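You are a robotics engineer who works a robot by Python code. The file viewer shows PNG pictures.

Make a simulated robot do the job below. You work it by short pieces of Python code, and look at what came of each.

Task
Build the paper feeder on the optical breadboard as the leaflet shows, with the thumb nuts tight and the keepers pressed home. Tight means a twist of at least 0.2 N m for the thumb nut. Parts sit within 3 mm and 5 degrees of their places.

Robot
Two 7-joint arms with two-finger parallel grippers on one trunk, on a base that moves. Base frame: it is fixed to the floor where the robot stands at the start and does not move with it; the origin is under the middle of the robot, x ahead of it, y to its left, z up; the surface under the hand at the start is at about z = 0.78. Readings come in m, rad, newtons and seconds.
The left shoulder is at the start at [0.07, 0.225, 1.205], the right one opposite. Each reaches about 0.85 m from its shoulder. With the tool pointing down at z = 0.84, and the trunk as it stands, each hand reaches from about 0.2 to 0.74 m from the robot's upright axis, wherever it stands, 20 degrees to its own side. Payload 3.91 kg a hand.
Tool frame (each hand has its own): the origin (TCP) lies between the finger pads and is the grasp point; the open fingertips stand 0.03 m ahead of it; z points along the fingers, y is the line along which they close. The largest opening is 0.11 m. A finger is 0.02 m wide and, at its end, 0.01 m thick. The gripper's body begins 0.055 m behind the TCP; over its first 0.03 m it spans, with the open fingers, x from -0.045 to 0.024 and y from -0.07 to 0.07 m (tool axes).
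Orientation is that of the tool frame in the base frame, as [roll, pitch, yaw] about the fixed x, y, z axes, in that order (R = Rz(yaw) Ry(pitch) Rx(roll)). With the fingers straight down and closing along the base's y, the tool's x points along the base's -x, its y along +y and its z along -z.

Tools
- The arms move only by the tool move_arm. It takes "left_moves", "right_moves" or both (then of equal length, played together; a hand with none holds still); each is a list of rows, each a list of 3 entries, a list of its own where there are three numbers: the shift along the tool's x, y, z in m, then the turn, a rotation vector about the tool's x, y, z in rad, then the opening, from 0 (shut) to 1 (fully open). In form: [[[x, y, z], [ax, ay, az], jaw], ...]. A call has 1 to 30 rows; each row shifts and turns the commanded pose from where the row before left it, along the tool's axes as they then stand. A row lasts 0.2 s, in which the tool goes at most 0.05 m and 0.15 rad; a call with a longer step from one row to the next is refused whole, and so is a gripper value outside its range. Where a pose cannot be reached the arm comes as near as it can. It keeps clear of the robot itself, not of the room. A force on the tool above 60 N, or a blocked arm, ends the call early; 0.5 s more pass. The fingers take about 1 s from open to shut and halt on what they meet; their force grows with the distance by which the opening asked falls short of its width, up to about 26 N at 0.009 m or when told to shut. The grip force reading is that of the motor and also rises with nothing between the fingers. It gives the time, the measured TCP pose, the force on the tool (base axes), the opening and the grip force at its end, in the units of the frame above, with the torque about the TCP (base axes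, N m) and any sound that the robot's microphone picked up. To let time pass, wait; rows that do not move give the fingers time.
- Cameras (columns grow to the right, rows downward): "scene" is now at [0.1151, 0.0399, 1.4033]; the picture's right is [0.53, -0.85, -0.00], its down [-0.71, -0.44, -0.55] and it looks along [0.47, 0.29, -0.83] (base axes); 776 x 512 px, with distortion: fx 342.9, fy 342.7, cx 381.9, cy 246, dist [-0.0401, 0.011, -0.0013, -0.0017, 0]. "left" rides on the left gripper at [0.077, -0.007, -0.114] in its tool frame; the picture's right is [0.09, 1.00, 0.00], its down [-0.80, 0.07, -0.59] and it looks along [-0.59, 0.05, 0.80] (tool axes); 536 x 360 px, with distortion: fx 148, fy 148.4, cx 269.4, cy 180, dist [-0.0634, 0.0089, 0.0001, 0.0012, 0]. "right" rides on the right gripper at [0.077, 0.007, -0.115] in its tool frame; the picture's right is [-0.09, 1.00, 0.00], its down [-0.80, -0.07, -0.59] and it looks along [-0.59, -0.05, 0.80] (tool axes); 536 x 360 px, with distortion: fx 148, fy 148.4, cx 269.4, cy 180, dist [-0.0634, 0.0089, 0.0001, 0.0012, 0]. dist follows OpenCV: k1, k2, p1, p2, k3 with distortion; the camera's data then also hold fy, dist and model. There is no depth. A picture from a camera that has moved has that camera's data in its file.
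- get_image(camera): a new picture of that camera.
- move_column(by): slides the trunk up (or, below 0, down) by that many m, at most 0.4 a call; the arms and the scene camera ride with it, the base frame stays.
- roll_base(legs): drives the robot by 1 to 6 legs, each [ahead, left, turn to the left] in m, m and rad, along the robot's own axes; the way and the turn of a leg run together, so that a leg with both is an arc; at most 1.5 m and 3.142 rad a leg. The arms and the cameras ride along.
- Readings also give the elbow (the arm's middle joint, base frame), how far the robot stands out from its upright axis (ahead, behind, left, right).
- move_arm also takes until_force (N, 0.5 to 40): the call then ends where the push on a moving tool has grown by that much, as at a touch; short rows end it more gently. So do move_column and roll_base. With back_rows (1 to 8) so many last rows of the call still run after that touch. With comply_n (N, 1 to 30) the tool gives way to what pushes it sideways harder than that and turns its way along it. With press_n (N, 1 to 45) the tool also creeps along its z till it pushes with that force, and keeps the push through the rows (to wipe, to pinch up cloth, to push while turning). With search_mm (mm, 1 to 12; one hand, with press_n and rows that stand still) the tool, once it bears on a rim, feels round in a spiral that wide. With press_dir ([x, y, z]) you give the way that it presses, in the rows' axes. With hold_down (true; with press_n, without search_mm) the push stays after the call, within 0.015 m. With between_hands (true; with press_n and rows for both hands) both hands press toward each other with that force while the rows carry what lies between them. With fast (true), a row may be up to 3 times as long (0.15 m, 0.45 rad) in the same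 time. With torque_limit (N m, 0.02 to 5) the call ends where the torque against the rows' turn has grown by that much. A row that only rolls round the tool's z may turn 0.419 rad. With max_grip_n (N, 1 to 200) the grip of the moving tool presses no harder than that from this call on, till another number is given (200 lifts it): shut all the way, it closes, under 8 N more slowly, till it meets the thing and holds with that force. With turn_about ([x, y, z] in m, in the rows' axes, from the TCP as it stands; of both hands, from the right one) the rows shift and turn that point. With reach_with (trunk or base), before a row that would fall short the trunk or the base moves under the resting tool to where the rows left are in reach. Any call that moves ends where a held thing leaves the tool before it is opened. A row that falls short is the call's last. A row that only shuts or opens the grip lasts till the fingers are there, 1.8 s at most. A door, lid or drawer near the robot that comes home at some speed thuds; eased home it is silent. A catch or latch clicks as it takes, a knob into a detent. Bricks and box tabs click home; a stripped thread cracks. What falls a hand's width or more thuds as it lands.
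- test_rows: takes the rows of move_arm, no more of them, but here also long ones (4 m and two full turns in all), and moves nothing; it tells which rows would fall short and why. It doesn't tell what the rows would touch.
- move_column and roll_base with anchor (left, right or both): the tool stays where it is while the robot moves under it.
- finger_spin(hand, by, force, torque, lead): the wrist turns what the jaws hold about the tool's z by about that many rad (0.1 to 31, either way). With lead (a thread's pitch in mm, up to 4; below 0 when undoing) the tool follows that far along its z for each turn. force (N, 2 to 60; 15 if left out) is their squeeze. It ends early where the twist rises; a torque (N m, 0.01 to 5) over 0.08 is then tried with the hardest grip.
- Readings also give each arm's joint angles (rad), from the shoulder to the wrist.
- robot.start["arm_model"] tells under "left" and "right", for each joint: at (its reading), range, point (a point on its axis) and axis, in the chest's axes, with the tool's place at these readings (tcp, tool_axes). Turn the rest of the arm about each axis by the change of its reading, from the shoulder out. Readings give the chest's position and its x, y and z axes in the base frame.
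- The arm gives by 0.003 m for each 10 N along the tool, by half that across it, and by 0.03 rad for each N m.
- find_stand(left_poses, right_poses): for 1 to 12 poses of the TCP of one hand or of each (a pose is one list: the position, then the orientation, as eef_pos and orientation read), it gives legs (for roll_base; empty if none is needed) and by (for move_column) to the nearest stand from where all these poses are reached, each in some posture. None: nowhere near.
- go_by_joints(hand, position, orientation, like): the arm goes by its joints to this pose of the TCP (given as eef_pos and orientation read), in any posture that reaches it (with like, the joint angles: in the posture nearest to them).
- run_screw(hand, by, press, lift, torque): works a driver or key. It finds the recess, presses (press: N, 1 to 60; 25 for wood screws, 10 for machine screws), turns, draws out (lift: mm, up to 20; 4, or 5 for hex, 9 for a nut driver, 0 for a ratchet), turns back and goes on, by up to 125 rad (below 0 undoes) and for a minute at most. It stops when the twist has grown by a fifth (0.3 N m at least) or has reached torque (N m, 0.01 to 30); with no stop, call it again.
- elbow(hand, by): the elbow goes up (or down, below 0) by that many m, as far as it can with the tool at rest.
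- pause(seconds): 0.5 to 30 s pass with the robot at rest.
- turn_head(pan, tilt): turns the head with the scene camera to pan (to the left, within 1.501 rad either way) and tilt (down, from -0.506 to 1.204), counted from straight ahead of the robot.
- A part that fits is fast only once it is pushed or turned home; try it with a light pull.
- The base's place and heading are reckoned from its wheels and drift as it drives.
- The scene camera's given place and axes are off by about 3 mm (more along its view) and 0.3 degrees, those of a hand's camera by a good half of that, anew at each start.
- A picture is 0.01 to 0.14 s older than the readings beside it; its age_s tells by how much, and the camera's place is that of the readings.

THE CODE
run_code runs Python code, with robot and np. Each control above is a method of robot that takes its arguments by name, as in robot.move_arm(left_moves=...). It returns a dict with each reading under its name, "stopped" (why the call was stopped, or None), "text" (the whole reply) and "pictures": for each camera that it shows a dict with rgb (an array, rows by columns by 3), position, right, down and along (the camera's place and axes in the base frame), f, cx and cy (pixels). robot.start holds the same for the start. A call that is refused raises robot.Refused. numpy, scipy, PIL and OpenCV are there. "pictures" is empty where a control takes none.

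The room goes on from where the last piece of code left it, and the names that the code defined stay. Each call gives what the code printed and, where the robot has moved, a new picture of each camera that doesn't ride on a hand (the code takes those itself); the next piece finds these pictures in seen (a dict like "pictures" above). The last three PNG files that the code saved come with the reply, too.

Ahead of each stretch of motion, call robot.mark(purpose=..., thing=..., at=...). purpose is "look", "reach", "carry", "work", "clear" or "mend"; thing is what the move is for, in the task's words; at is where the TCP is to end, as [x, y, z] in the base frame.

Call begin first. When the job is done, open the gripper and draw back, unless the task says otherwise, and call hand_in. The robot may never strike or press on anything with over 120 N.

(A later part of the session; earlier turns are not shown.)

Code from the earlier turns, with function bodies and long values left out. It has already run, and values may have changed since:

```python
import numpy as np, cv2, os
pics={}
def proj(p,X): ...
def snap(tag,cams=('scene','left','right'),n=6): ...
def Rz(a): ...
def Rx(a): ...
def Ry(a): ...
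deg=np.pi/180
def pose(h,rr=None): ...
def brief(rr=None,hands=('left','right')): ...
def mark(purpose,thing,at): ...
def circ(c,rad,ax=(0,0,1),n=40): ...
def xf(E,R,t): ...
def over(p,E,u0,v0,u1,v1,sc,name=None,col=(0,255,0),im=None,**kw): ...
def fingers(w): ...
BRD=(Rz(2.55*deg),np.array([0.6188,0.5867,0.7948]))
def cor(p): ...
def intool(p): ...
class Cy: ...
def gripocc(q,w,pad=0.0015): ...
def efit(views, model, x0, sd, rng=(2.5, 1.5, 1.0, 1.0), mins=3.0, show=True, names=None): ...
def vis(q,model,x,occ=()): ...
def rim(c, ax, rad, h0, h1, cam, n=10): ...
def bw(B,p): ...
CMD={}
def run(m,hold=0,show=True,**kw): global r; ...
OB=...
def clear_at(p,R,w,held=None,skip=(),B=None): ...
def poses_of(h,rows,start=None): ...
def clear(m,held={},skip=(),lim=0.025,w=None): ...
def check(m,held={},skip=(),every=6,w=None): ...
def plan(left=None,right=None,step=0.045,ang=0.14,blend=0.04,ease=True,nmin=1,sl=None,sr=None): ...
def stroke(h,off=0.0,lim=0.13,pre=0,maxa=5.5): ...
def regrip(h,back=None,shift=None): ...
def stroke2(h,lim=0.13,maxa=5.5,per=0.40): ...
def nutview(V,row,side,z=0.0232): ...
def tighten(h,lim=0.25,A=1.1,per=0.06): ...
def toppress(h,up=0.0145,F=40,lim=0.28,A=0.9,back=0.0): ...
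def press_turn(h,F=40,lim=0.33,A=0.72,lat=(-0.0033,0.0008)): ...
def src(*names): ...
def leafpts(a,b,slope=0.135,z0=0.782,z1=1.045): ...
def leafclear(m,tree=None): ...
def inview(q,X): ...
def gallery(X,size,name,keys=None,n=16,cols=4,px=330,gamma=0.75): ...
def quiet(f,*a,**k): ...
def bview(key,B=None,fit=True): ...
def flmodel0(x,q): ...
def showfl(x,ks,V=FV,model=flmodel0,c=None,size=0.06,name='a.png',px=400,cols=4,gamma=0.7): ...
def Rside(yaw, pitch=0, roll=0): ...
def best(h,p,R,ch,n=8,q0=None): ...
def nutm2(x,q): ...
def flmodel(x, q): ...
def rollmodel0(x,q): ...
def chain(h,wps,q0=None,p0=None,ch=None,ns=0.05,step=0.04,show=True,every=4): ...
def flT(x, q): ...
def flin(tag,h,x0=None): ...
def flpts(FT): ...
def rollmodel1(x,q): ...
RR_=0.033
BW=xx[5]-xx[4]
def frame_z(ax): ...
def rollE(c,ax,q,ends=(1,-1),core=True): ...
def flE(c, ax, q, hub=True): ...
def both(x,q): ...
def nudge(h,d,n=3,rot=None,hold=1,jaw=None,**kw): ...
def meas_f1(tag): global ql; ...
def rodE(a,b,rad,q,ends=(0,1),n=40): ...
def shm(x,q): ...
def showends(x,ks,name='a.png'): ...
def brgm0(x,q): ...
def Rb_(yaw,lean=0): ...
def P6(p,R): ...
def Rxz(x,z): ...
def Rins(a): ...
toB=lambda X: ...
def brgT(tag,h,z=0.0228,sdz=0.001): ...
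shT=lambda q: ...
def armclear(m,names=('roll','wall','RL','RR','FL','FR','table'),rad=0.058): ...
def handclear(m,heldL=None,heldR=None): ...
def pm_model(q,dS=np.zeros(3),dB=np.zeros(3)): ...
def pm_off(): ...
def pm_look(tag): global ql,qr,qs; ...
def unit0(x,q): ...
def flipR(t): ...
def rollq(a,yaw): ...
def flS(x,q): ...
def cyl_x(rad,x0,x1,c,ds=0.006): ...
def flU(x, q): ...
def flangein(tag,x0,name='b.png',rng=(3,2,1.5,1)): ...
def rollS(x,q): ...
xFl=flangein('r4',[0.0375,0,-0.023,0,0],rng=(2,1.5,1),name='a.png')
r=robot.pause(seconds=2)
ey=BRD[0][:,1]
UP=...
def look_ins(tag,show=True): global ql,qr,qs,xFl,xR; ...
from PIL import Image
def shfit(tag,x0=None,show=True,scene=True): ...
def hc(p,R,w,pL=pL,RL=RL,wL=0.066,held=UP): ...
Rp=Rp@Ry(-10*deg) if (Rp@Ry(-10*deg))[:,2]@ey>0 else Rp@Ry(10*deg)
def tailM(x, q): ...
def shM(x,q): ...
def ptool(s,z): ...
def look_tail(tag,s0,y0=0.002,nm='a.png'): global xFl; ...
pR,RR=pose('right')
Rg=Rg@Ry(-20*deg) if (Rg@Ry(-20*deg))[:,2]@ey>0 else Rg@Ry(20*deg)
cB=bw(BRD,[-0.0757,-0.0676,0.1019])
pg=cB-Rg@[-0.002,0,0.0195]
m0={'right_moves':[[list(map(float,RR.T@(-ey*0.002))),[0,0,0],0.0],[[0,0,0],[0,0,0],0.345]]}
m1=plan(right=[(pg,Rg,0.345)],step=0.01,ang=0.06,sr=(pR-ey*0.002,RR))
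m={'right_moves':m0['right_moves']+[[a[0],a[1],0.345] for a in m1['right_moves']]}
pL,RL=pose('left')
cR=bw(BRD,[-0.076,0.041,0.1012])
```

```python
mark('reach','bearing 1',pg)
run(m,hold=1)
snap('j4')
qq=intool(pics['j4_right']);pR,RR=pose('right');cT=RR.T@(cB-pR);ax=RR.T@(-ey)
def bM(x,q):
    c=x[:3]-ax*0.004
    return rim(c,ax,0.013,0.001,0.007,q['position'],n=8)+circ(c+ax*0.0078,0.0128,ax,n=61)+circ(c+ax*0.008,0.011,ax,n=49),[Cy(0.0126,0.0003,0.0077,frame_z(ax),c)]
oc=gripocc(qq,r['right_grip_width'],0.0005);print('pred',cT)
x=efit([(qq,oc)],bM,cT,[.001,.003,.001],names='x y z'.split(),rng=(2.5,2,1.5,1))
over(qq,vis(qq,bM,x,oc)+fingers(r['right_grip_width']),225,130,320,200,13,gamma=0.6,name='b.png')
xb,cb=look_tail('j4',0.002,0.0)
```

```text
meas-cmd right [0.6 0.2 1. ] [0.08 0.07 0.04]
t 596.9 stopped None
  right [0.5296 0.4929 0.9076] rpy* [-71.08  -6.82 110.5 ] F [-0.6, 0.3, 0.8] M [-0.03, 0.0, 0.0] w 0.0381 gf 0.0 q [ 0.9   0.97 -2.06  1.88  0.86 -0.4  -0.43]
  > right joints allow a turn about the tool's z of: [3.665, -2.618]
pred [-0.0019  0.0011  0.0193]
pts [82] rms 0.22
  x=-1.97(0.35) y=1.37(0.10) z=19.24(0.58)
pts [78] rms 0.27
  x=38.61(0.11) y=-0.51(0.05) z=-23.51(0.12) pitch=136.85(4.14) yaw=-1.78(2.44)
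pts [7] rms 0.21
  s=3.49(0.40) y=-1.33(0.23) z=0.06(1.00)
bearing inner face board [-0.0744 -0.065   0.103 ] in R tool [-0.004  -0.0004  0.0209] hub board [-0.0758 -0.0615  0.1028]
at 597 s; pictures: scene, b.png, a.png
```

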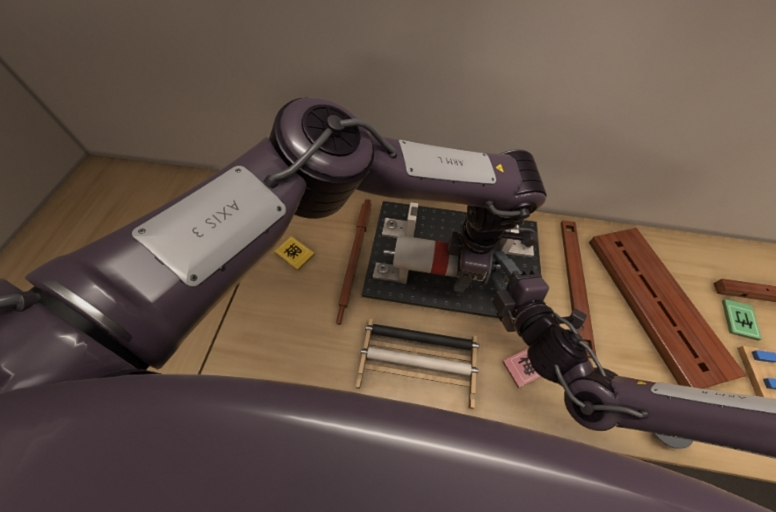

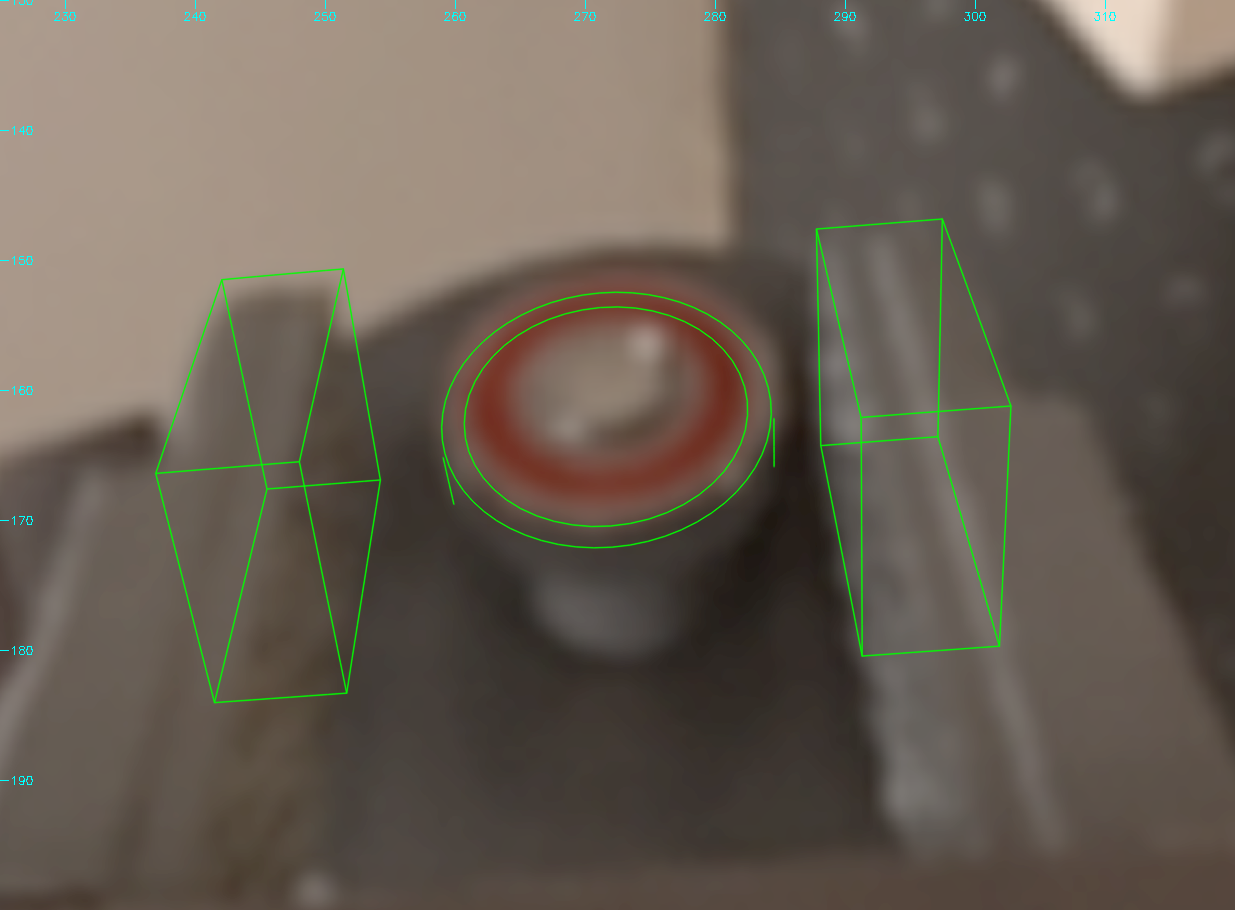

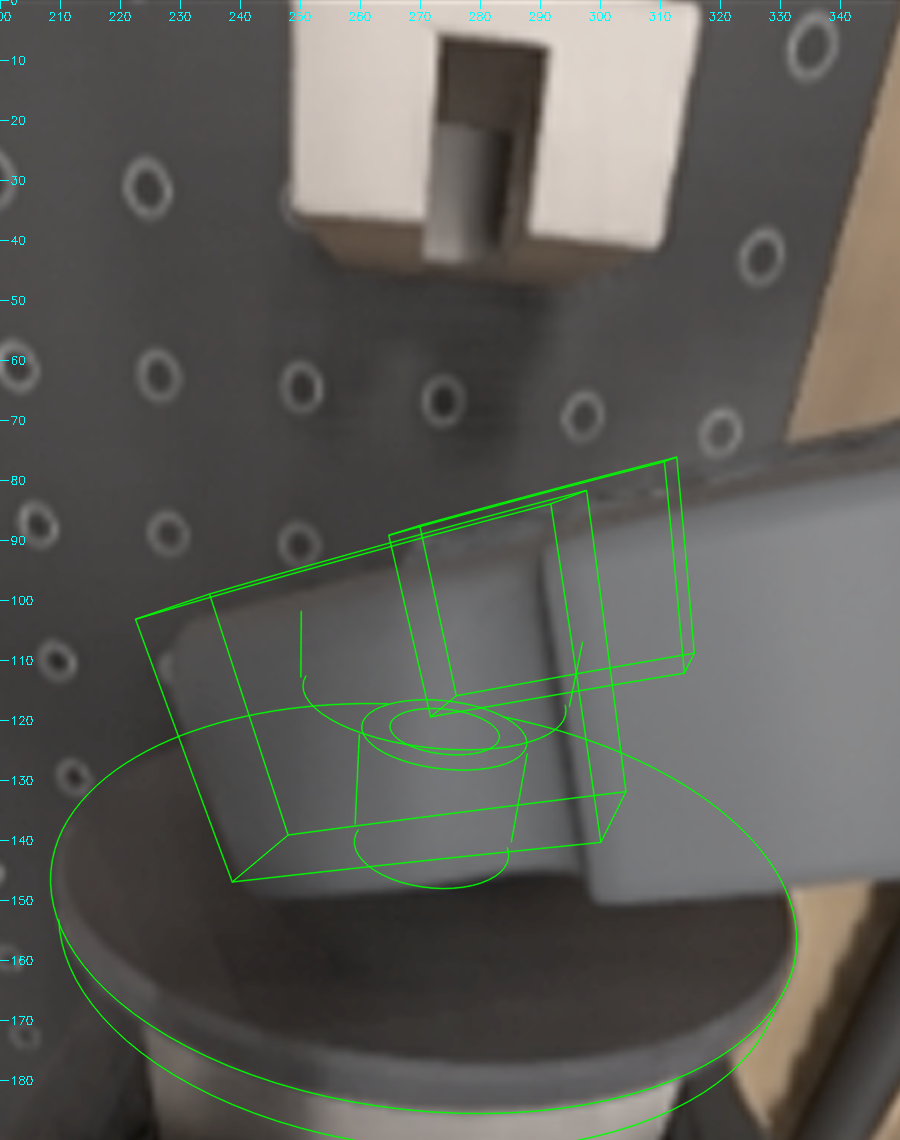

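```python
mark('work','bearing 1 (steady the roll)',pg)
run({'right_moves':[[[0,0,0],[0,0,0],0.0]]},hold=2,max_grip_n=16);brief(hands=('left',))
snap('j5')
qq=intool(pics['j5_right']);oc=gripocc(qq,r['right_grip_width'],0.0005)
over(qq,fingers(r['right_grip_width']),225,130,320,200,13,gamma=0.6,name='b.png')
qs=cor(pics['j5_scene'])
def rollB(x,q):
    c=bw(BRD,x[:3]);ax=BRD[0]@Rz(x[3])@Rx(x[4])@np.array([0,1.,0]);return rollE(c,ax,q)
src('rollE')
Image.fromarray(pics['j5_scene']['rgb'][200:340,360:560]).resize((1400,980),Image.LANCZOS).save('a.png')
```

```text
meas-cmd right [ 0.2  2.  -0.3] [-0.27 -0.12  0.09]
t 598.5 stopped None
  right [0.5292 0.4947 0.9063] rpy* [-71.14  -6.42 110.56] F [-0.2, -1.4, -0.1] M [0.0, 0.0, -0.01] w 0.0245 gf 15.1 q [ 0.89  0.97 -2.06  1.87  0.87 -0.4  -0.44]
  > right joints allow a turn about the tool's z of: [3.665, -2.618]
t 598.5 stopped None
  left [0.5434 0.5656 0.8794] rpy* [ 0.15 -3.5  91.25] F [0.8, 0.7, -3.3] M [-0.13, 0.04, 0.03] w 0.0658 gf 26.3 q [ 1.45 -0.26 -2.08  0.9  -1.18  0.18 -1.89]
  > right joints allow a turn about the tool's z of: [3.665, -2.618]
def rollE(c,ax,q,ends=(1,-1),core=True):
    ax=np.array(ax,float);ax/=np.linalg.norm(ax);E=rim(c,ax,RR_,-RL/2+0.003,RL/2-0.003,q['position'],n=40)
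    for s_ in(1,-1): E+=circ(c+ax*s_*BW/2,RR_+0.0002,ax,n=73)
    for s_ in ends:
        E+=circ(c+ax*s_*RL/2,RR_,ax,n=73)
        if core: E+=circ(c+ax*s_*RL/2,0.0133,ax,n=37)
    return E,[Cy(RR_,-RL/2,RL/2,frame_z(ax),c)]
at 599 s; pictures: scene, b.png, a.png
```

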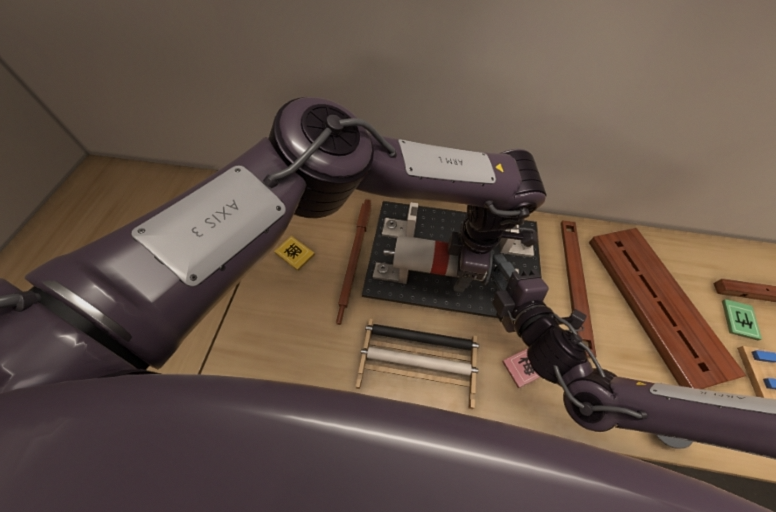

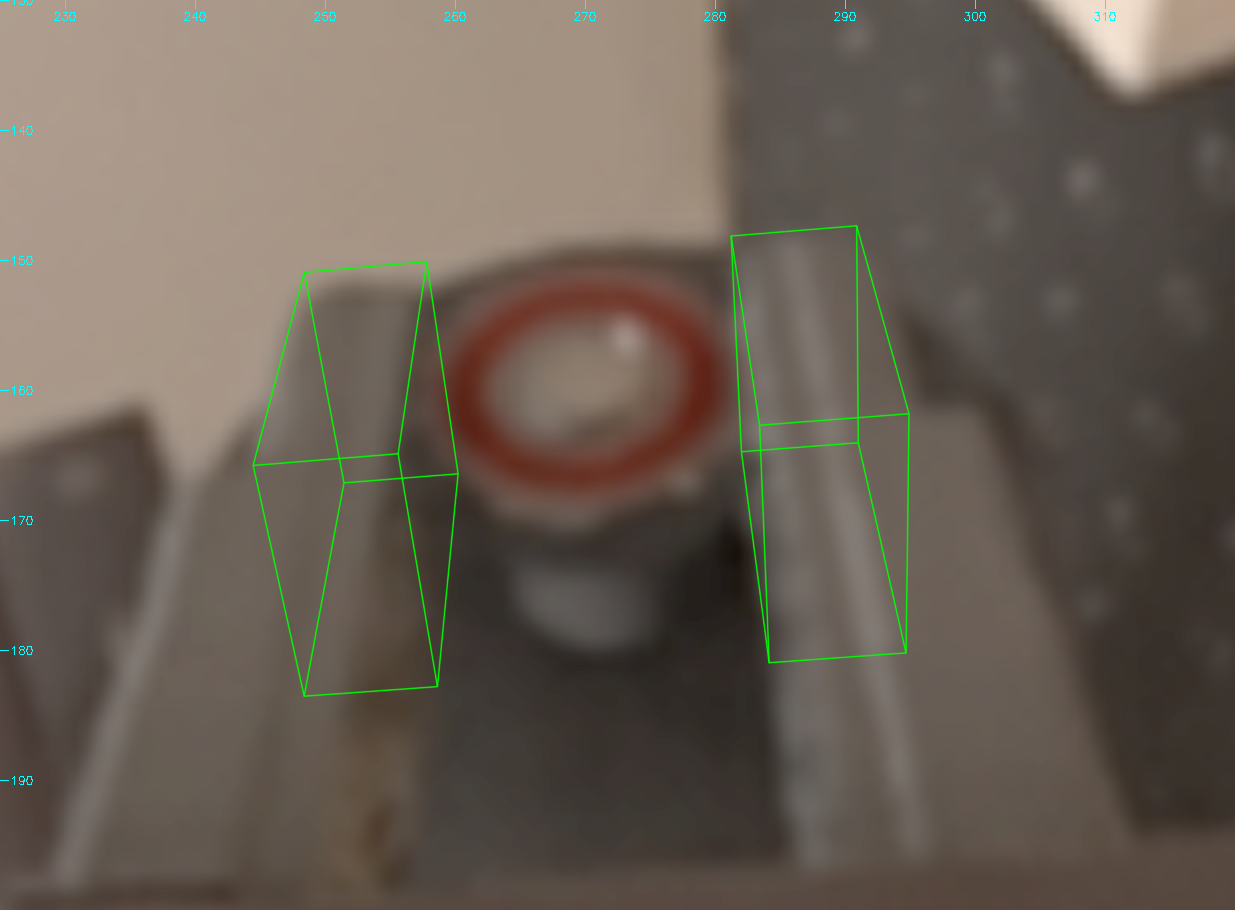

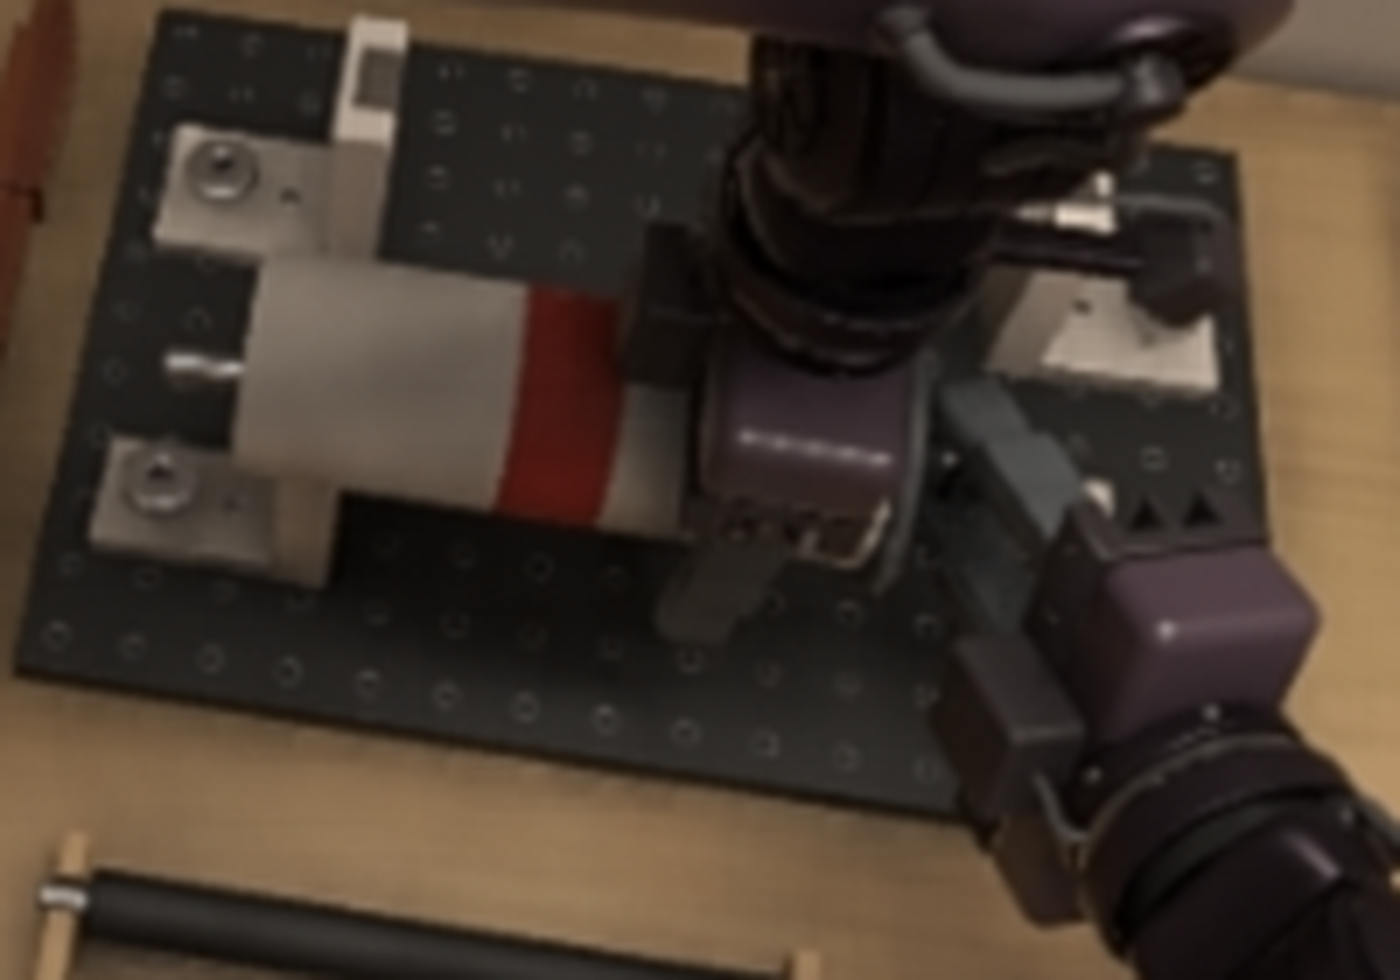

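```python
def rollE(c,ax,q,ends=(1,-1),core=True,L_=0.18):
    ax=np.array(ax,float);ax/=np.linalg.norm(ax);E=rim(c,ax,RR_,-L_/2+0.003,L_/2-0.003,q['position'],n=40)
    for s_ in(1,-1): E+=circ(c+ax*s_*BW/2,RR_+0.0002,ax,n=73)
    for s_ in ends:
        E+=circ(c+ax*s_*L_/2,RR_,ax,n=73)
        if core: E+=circ(c+ax*s_*L_/2,0.0133,ax,n=37)
    return E,[Cy(RR_,-L_/2,L_/2,frame_z(ax),c)]
print(RR_,BW)
mark('clear','paper roll (to grip it at its middle)',pose('left')[0]+[0,0,0.1])
run({'left_moves':[[[0,0,0],[0,0,0],0.66]]},hold=2);brief(hands=('right',))
snap('k0')
Image.fromarray(pics['k0_scene']['rgb'][200:340,360:560]).resize((1400,980),Image.LANCZOS).save('a.png')
Image.fromarray(np.hstack([pics['j5_left']['rgb'][60:220,190:350],pics['k0_left']['rgb'][60:220,190:350]])).resize((1600,800),Image.LANCZOS).save('b.png')
```

```text
0.033 0.02852784286097726
  meas-cmd left [ 0.8 -1.7 -1.4] [-0.01  0.23 -0.1 ]
t 599.7 stopped None
  left [0.5441 0.5639 0.8782] rpy* [ 0.26 -3.5  91.25] F [-0.4, 0.3, -0.9] M [-0.01, 0.01, 0.02] w 0.0727 gf 0.1 q [ 1.45 -0.27 -2.08  0.88 -1.18  0.18 -1.9 ]
  > left joints allow a turn about the tool's z of: [1.396, -5.236]
t 599.7 stopped None
  right [0.5292 0.4947 0.9061] rpy* [-71.08  -6.42 110.56] F [-0.4, -0.7, -0.8] M [-0.01, 0.03, -0.01] w 0.0245 gf 14.6 q [ 0.89  0.97 -2.06  1.87  0.87 -0.4  -0.44]
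  > left joints allow a turn about the tool's z of: [1.396, -5.236]
at 600 s; pictures: scene, a.png, b.png
```

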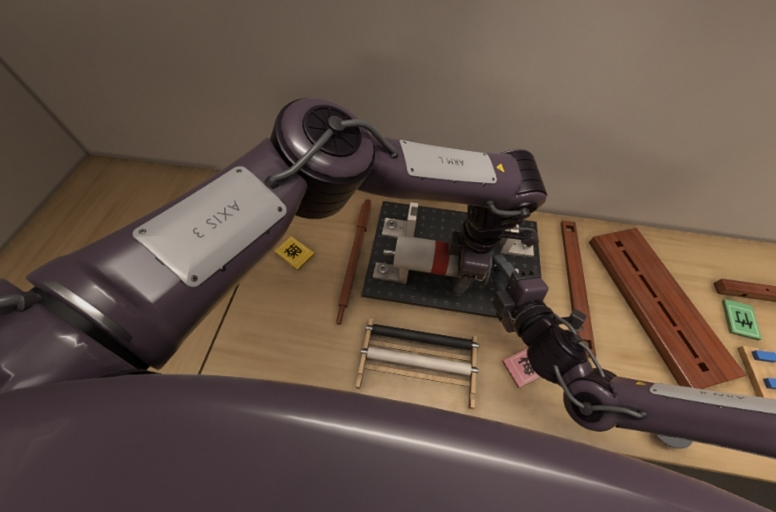

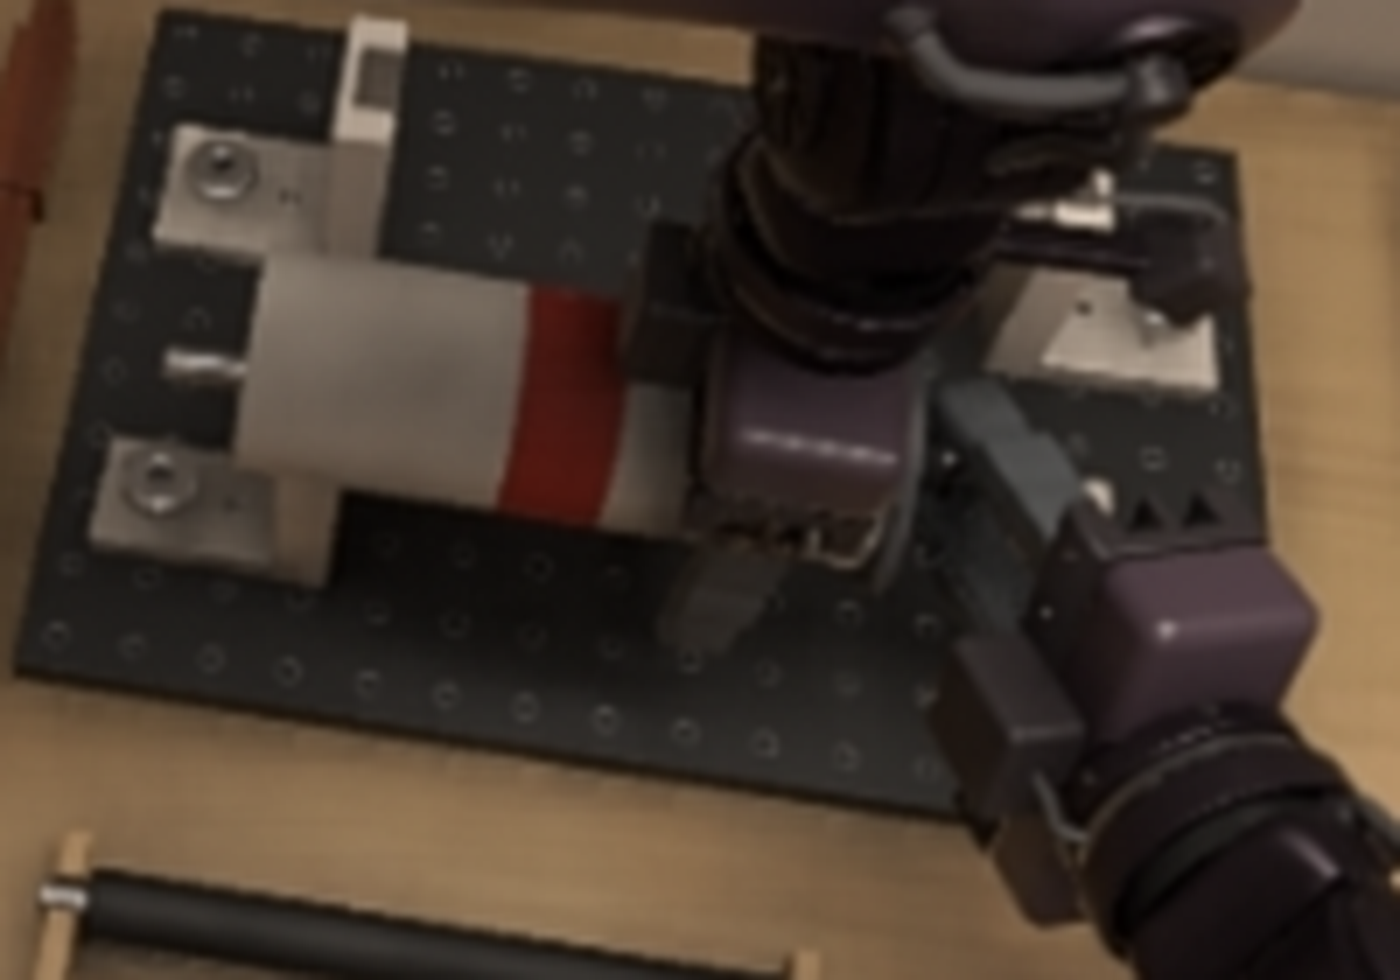

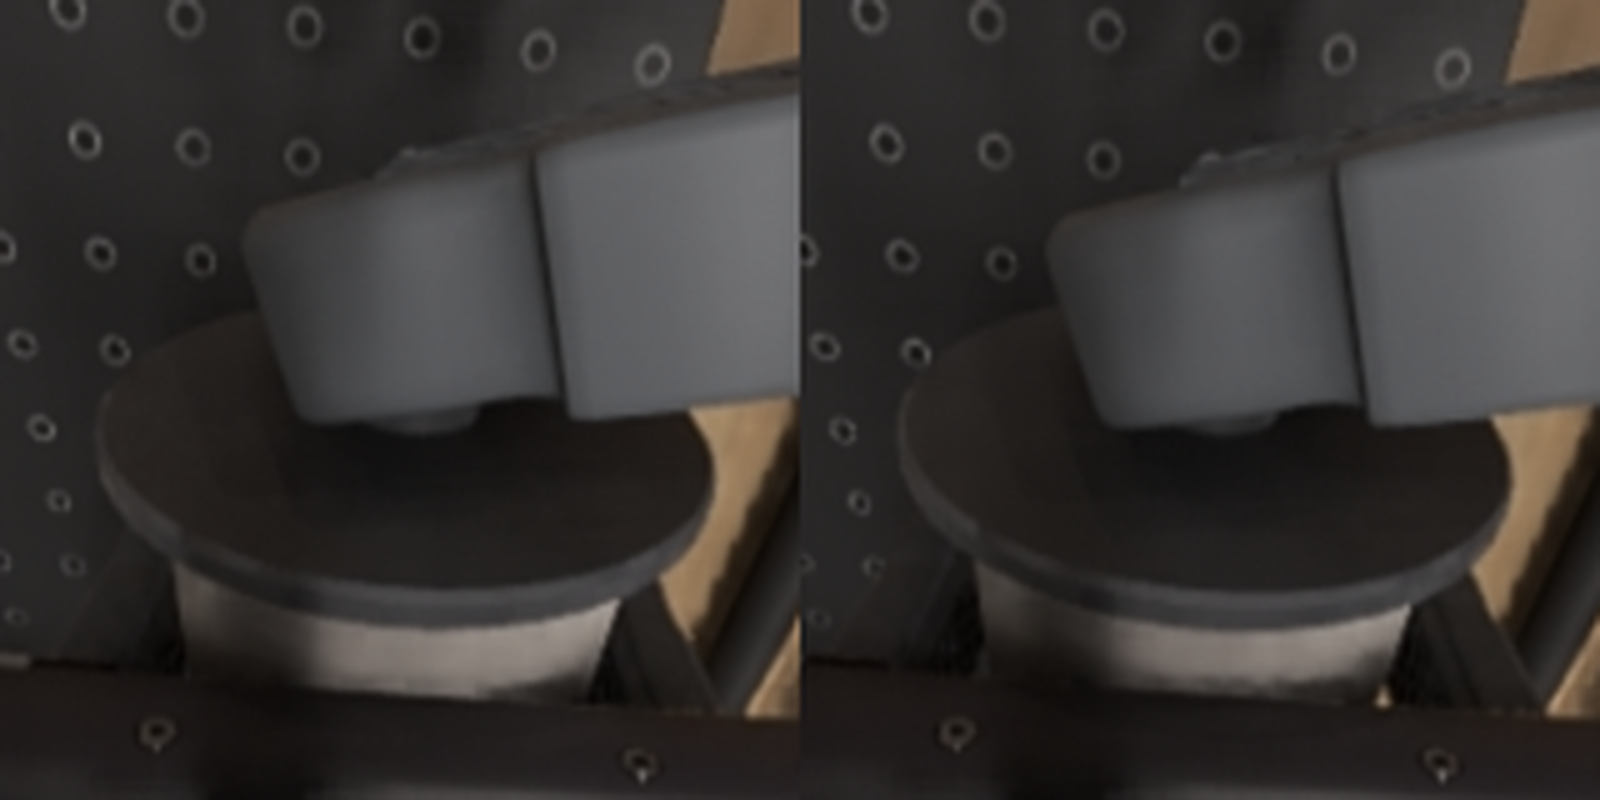

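```python
pL,RLh=pose('left');CMD['left']=(pL,RLh);CMD['right']=pose('right')
cR=bw(BRD,[-0.076,0.041,0.1015]);Rn=Rb_(-90,-12);pn=cR-Rn@[0,0,0.008]
pre=pn-Rn[:,2]*0.066
m=plan(left=[(pL+[0,0,0.03],RLh,0.9),(pL+[0,0.006,0.108],RLh,1.0),((pL+pn)/2+[0,0,0.098],Rb_(181),1.0),(pre,Rn,1.0)],step=0.03,blend=0.02)
OB['roll']=[Cy(0.033,-0.09,0.09,frame_z(np.array([0,1.,0])),np.array([-0.076,0.045,0.1015])),Cy(0.04,0,0.006,frame_z(np.array([0,1.,0])),np.array([-0.076,-0.051,0.1015]))]
check(m,every=4);handclear(m);armclear(m)
for p,R,w in poses_of('left',m['left_moves'])[1:24:2]: print(np.round((p-BRD[1])@BRD[0],3),round(w,3),{k[0]:round(v*1000) for k,v in clear_at(p,R,w).items() if k[1]=='roll'})
```

```text
28 rows: every row is in reach
 clearance left {'body-roll': (7, 0), 'fing-roll': (9, 0)}
   3 [0.541 0.569 0.984] [ 1.66 -0.16 -1.93  1.11 -1.33  0.22 -1.82] e 0.000 elbow [0.41 0.8  1.32]
   7 [0.541 0.575 0.99 ] [ 1.62 -0.11 -1.83  1.13 -1.39  0.15 -1.32] e 0.000 elbow [0.42 0.81 1.31]
   11 [0.54  0.581 0.992] [ 1.57 -0.06 -1.74  1.16 -1.43  0.06 -0.8 ] e 0.000 elbow [0.42 0.83 1.3 ]
   15 [0.54  0.586 0.993] [ 1.52 -0.01 -1.67  1.19 -1.47 -0.02 -0.27] e 0.000 elbow [0.42 0.84 1.29]
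   19 [0.54  0.589 0.987] [ 1.55 -0.06 -1.74  1.17 -1.47 -0.02  0.3 ] e 0.002 elbow [0.42 0.83 1.3 ]
   23 [0.54  0.592 0.98 ] [ 1.59 -0.15 -1.84  1.1  -1.47  0.06  0.85] e 0.003 elbow [0.42 0.8  1.31]
   27 [0.539 0.594 0.975] [ 1.62 -0.22 -1.94  1.02 -1.47  0.17  1.26] e 0.001 elbow [0.41 0.78 1.31]
 hands {'Lbody-Rbody': (27, 0), 'Lbody-Rfing': (30, 0), 'Lcam-Rbody': (19, 0), 'Lfing-Rbody': (24, 9), 'Lfing-Rfing': (28, 12)}
 arm left {}
[-0.075 -0.005  0.096] 0.087 {'body': 14, 'cam': 59, 'fing': 10}
[-0.075 -0.004  0.125] 0.101 {'body': 39, 'cam': 86, 'fing': 17}
[-0.075 -0.002  0.154] 0.105 {'body': 67, 'cam': 114, 'fing': 23}
[-0.075  0.     0.182] 0.11 {'body': 96, 'cam': 142, 'fing': 41}
[-0.075  0.002  0.188] 0.11 {'body': 102, 'cam': 148, 'fing': 44}
[-0.075  0.004  0.188] 0.11 {'body': 102, 'cam': 148, 'fing': 42}
[-0.075  0.005  0.189] 0.11 {'body': 103, 'cam': 149, 'fing': 38}
[-0.075  0.006  0.189] 0.11 {'body': 103, 'cam': 150, 'fing': 34}
[-0.075  0.008  0.19 ] 0.11 {'body': 103, 'cam': 152, 'fing': 30}
[-0.075  0.009  0.19 ] 0.11 {'body': 103, 'cam': 153, 'fing': 26}
[-0.075  0.01   0.19 ] 0.11 {'body': 103, 'cam': 156, 'fing': 23}
[-0.075  0.012  0.191] 0.11 {'body': 103, 'cam': 158, 'fing': 21}
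at 600 s; pictures: scene
```

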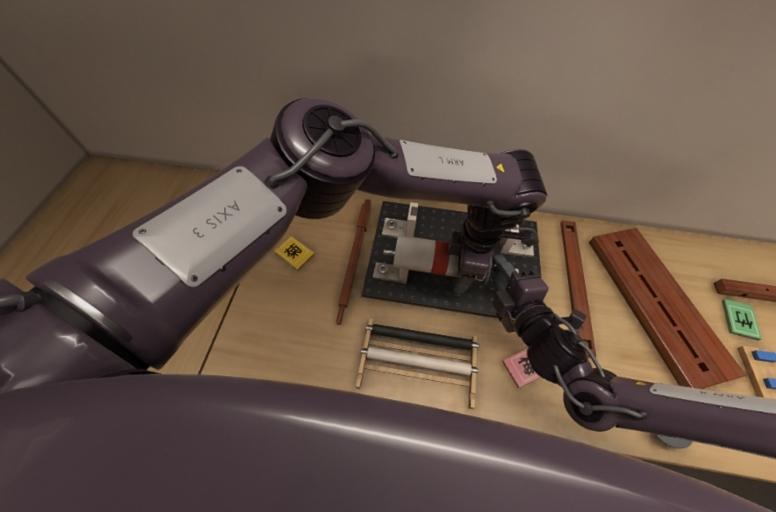

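```python
mark('reach','paper roll at its middle',pn)
run(m,hold=1)
snap('k1')
def unitB(x,q):
    c=bw(BRD,x[:3]);ax=BRD[0]@Rz(x[3])@Rx(x[4])@np.array([0,1.,0]);E,O=rollE(c,ax,q,ends=(1,),core=False);return E,O
def unitL(x,q):  # in left tool frame
    ax=Ry(x[3])@Rz(x[4])@np.array([1.,0,0]);return rollE(x[:3],ax,q,ends=(1,),core=False)
pL,RLh=pose('left');qq=intool(pics['k1_left']);oc=gripocc(qq,r['left_grip_width'])
c0=RLh.T@(bw(BRD,[-0.076,0.045,0.1025])-pL);a0=RLh.T@ey
x0=np.r_[c0,-np.arcsin(a0[2]),a0[1]];print(x0)
xU=efit([(qq,oc)],unitL,x0,[.003,.003,.003,.02,.02],names='x y z pitch yaw'.split(),rng=(4,3,2,1.5,1))
over(qq,vis(qq,unitL,xU,oc),170,0,370,220,5,gamma=0.8,name='a.png',ticks=20)
cW=pL+RLh@xU[:3];aW=RLh@Ry(xU[3])@Rz(xU[4])@[1,0,0];print('centre board',(cW-BRD[1])@BRD[0],'axis',aW@BRD[0])
```

```text
meas-cmd left [-1.4  1.9  1.7] [ 0.04 -0.31  0.14]
t 605.8 stopped None
  left [0.5411 0.5968 0.9743] rpy* [  0.32  12.03 -88.21] F [0.3, 0.4, 0.2] M [-0.01, 0.04, 0.02] w 0.11 gf 0.0 q [ 1.73 -0.25 -2.1   1.1  -1.33  0.35  1.36]
  > left joints allow a turn about the tool's z of: [1.571, -1.745]
[ 0.0018  0.001   0.0752 -0.21    0.0025]
pts [177] rms 0.23
  x=3.70(0.05) y=4.40(0.06) z=76.40(0.24) pitch=-198.13(3.75) yaw=24.82(1.01)
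centre board [-0.0726  0.0471  0.1017] axis [0.0223 0.9997 0.012 ]
at 606 s; pictures: scene, a.png
```

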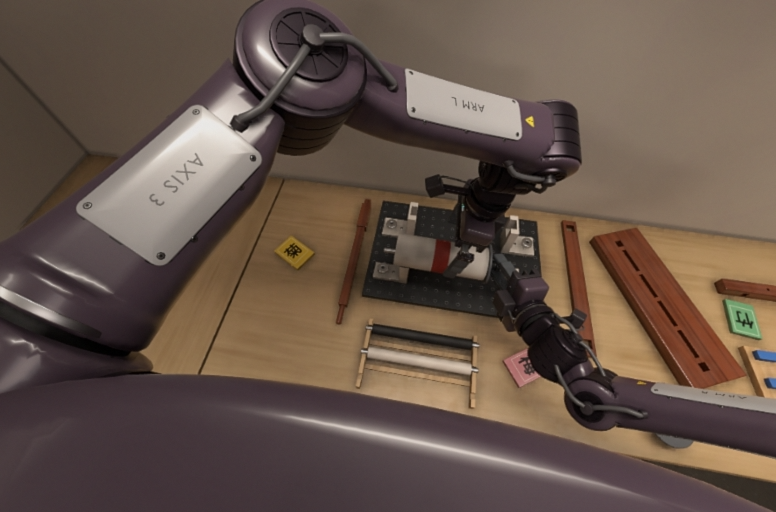

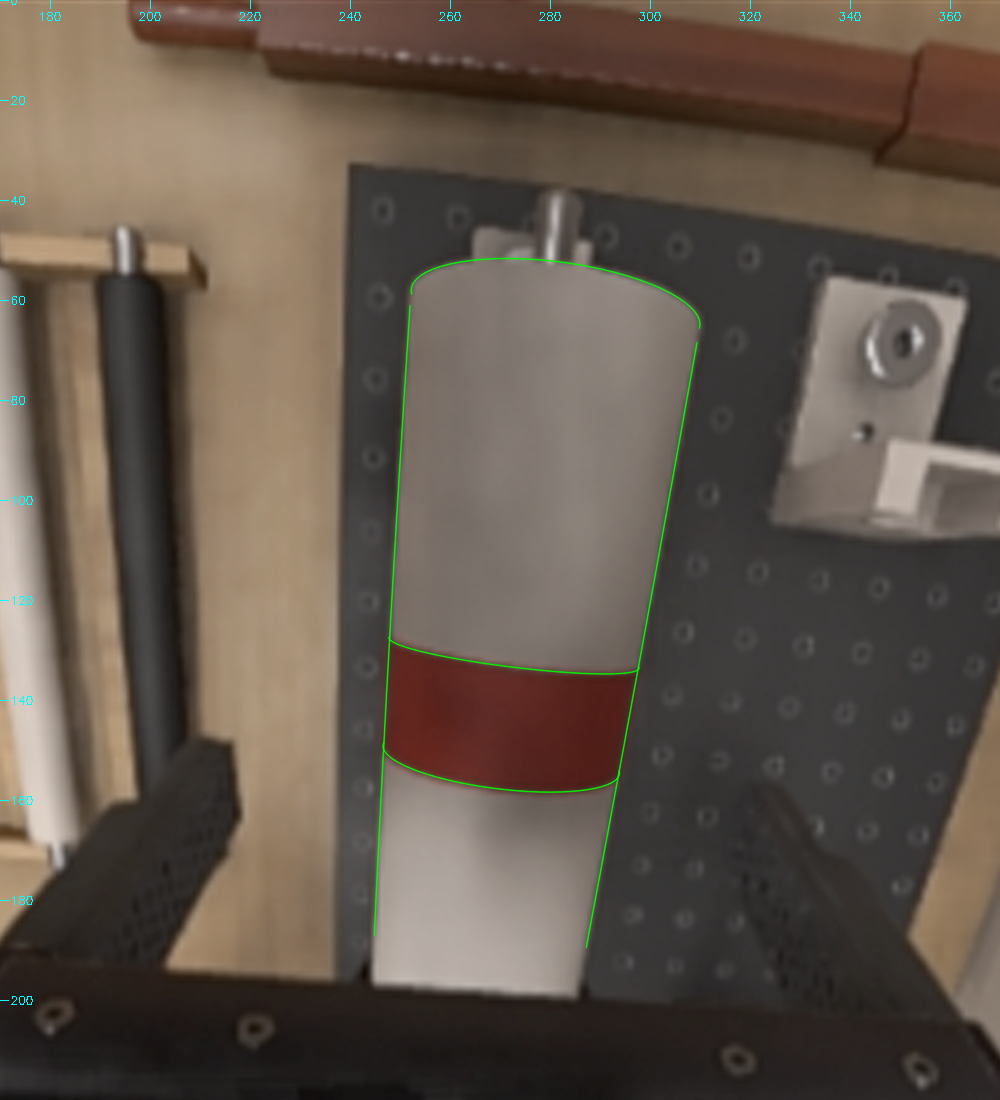

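```python
pc,Rc=CMD['left']
Rn2=Rc@Rz(0.024);pn2=pc+Rc@xU[:3]-Rn2@[0.003,0,0.008]
m=plan(left=[(pn2-Rn2[:,2]*0.03,Rn2,0.85),(pn2,Rn2,0.72)],step=0.02,blend=0.01);clear(m);handclear(m)
run(m,hold=1)
snap('k2')
pL,RLh=pose('left');qq=intool(pics['k2_left']);oc=gripocc(qq,r['left_grip_width'])
xU=efit([(qq,oc)],unitL,[0.003,0,0.008,-0.2,0],[.003,.003,.003,.02,.02],names='x y z pitch yaw'.split(),rng=(4,3,2,1.5,1))
over(qq,vis(qq,unitL,xU,oc),170,0,370,220,5,gamma=0.8,name='a.png',ticks=20)
```

```text
clearance left {'fing-roll': (2, 4), 'body-roll': (19, 4)}
 hands {}
  meas-cmd left [0.1 2.1 0.9] [-0.19 -0.25 -0.16]
t 607.3 stopped None
  left [0.5465 0.612  0.9067] rpy* [ -0.03  11.8  -89.93] F [-0.4, 0.5, -0.1] M [0.03, -0.02, 0.02] w 0.0788 gf 0.1 q [ 1.59 -0.26 -2.19  1.02 -1.24  0.28  1.3 ]
  > left joints allow a turn about the tool's z of: [1.222, -1.92]
pts [123] rms 0.25
  x=2.90(0.03) y=-1.13(0.06) z=7.22(0.17) pitch=-194.59(2.83) yaw=-4.68(1.06)
at 607 s; pictures: scene, a.png
```

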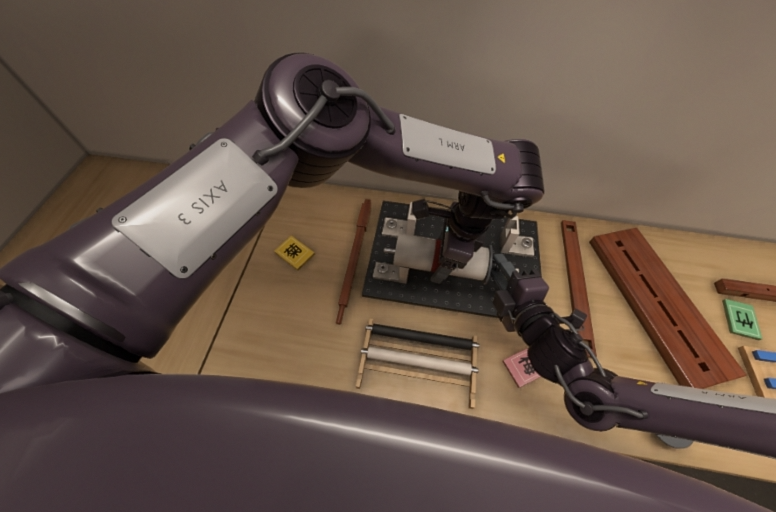

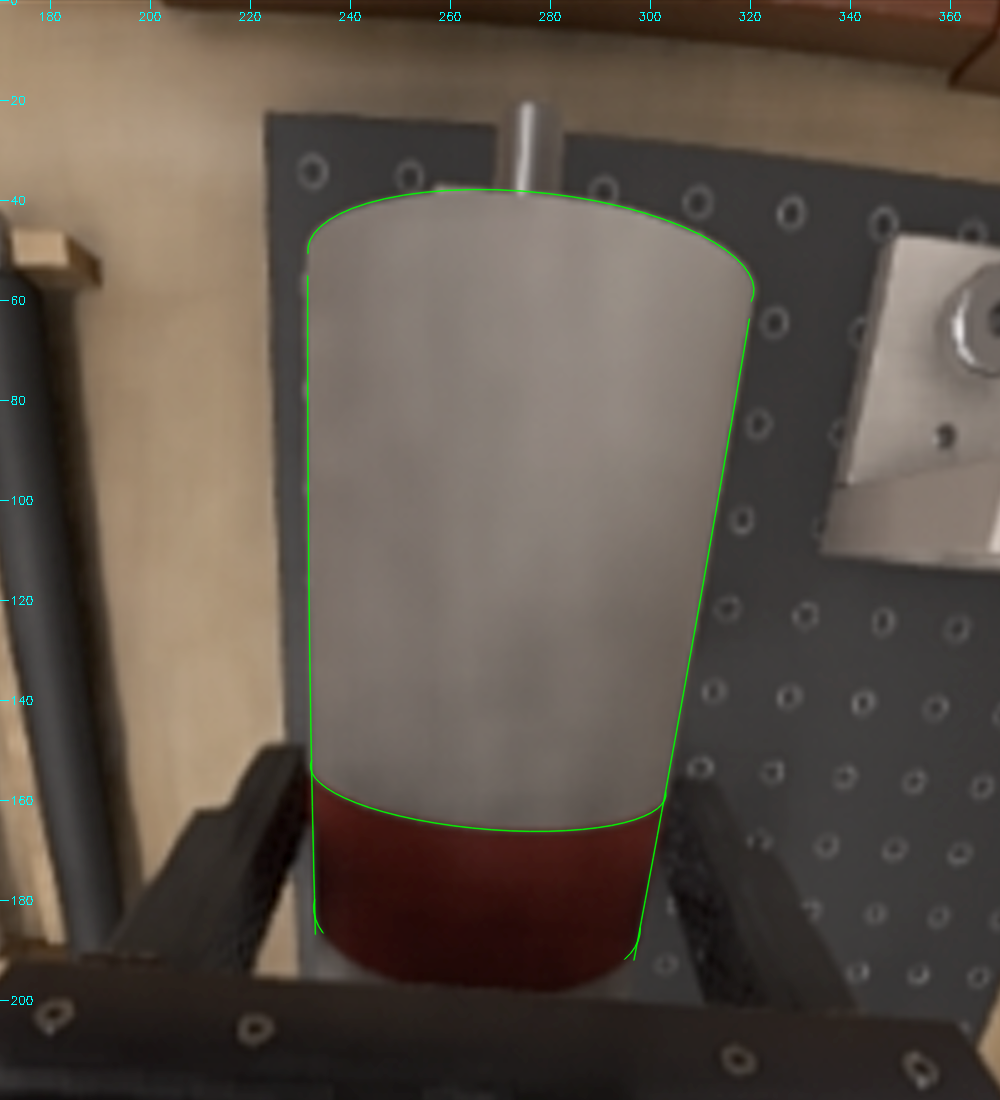

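```python
run({'left_moves':[[[0,-0.0007,0],[0,0,0],0.66],[[0,0,0],[0,0,0],0.0]]},hold=2);brief(hands=('right',))
snap('k3')
pL,RLh=pose('left');qq=intool(pics['k3_left']);oc=gripocc(qq,r['left_grip_width'])
xU=efit([(qq,oc)],unitL,xU,[.003,.003,.003,.02,.02],names='x y z pitch yaw'.split(),rng=(3,2,1.5,1))
over(qq,vis(qq,unitL,xU,oc),170,0,370,220,5,gamma=0.8,name='a.png',ticks=20)
cW=pL+RLh@xU[:3];aW=RLh@Ry(xU[3])@Rz(xU[4])@[1,0,0];print('centre board',(cW-BRD[1])@BRD[0],'axis',aW@BRD[0])
Image.fromarray(pics['k3_scene']['rgb'][200:340,360:560]).resize((1400,980),Image.LANCZOS).save('b.png')
```

```text
meas-cmd left [ 0.7  0.4 -0. ] [ 0.15  0.14 -0.25]
t 609.0 stopped None
  left [0.5464 0.6103 0.9058] rpy* [ -0.44  12.15 -90.1 ] F [0.1, 0.5, -0.1] M [-0.06, 0.03, -0.04] w 0.065 gf 26.1 q [ 1.58 -0.27 -2.2   1.   -1.24  0.29  1.29]
  > left joints allow a turn about the tool's z of: [1.222, -1.745]
t 609.0 stopped None
  right [0.5296 0.4945 0.9063] rpy* [-71.08  -6.42 110.56] F [1.1, -0.5, 0.2] M [-0.02, 0.02, -0.01] w 0.0245 gf 14.9 q [ 0.9   0.97 -2.06  1.88  0.87 -0.4  -0.44]
  > left joints allow a turn about the tool's z of: [1.222, -1.745]
pts [114] rms 0.23
  x=3.41(0.03) y=-0.08(0.08) z=6.84(0.17) pitch=-196.48(2.92) yaw=-2.05(1.36)
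centre board [-0.0717  0.0457  0.1012] axis [0.0258 0.9995 0.0155]
at 609 s; pictures: scene, a.png, b.png
```

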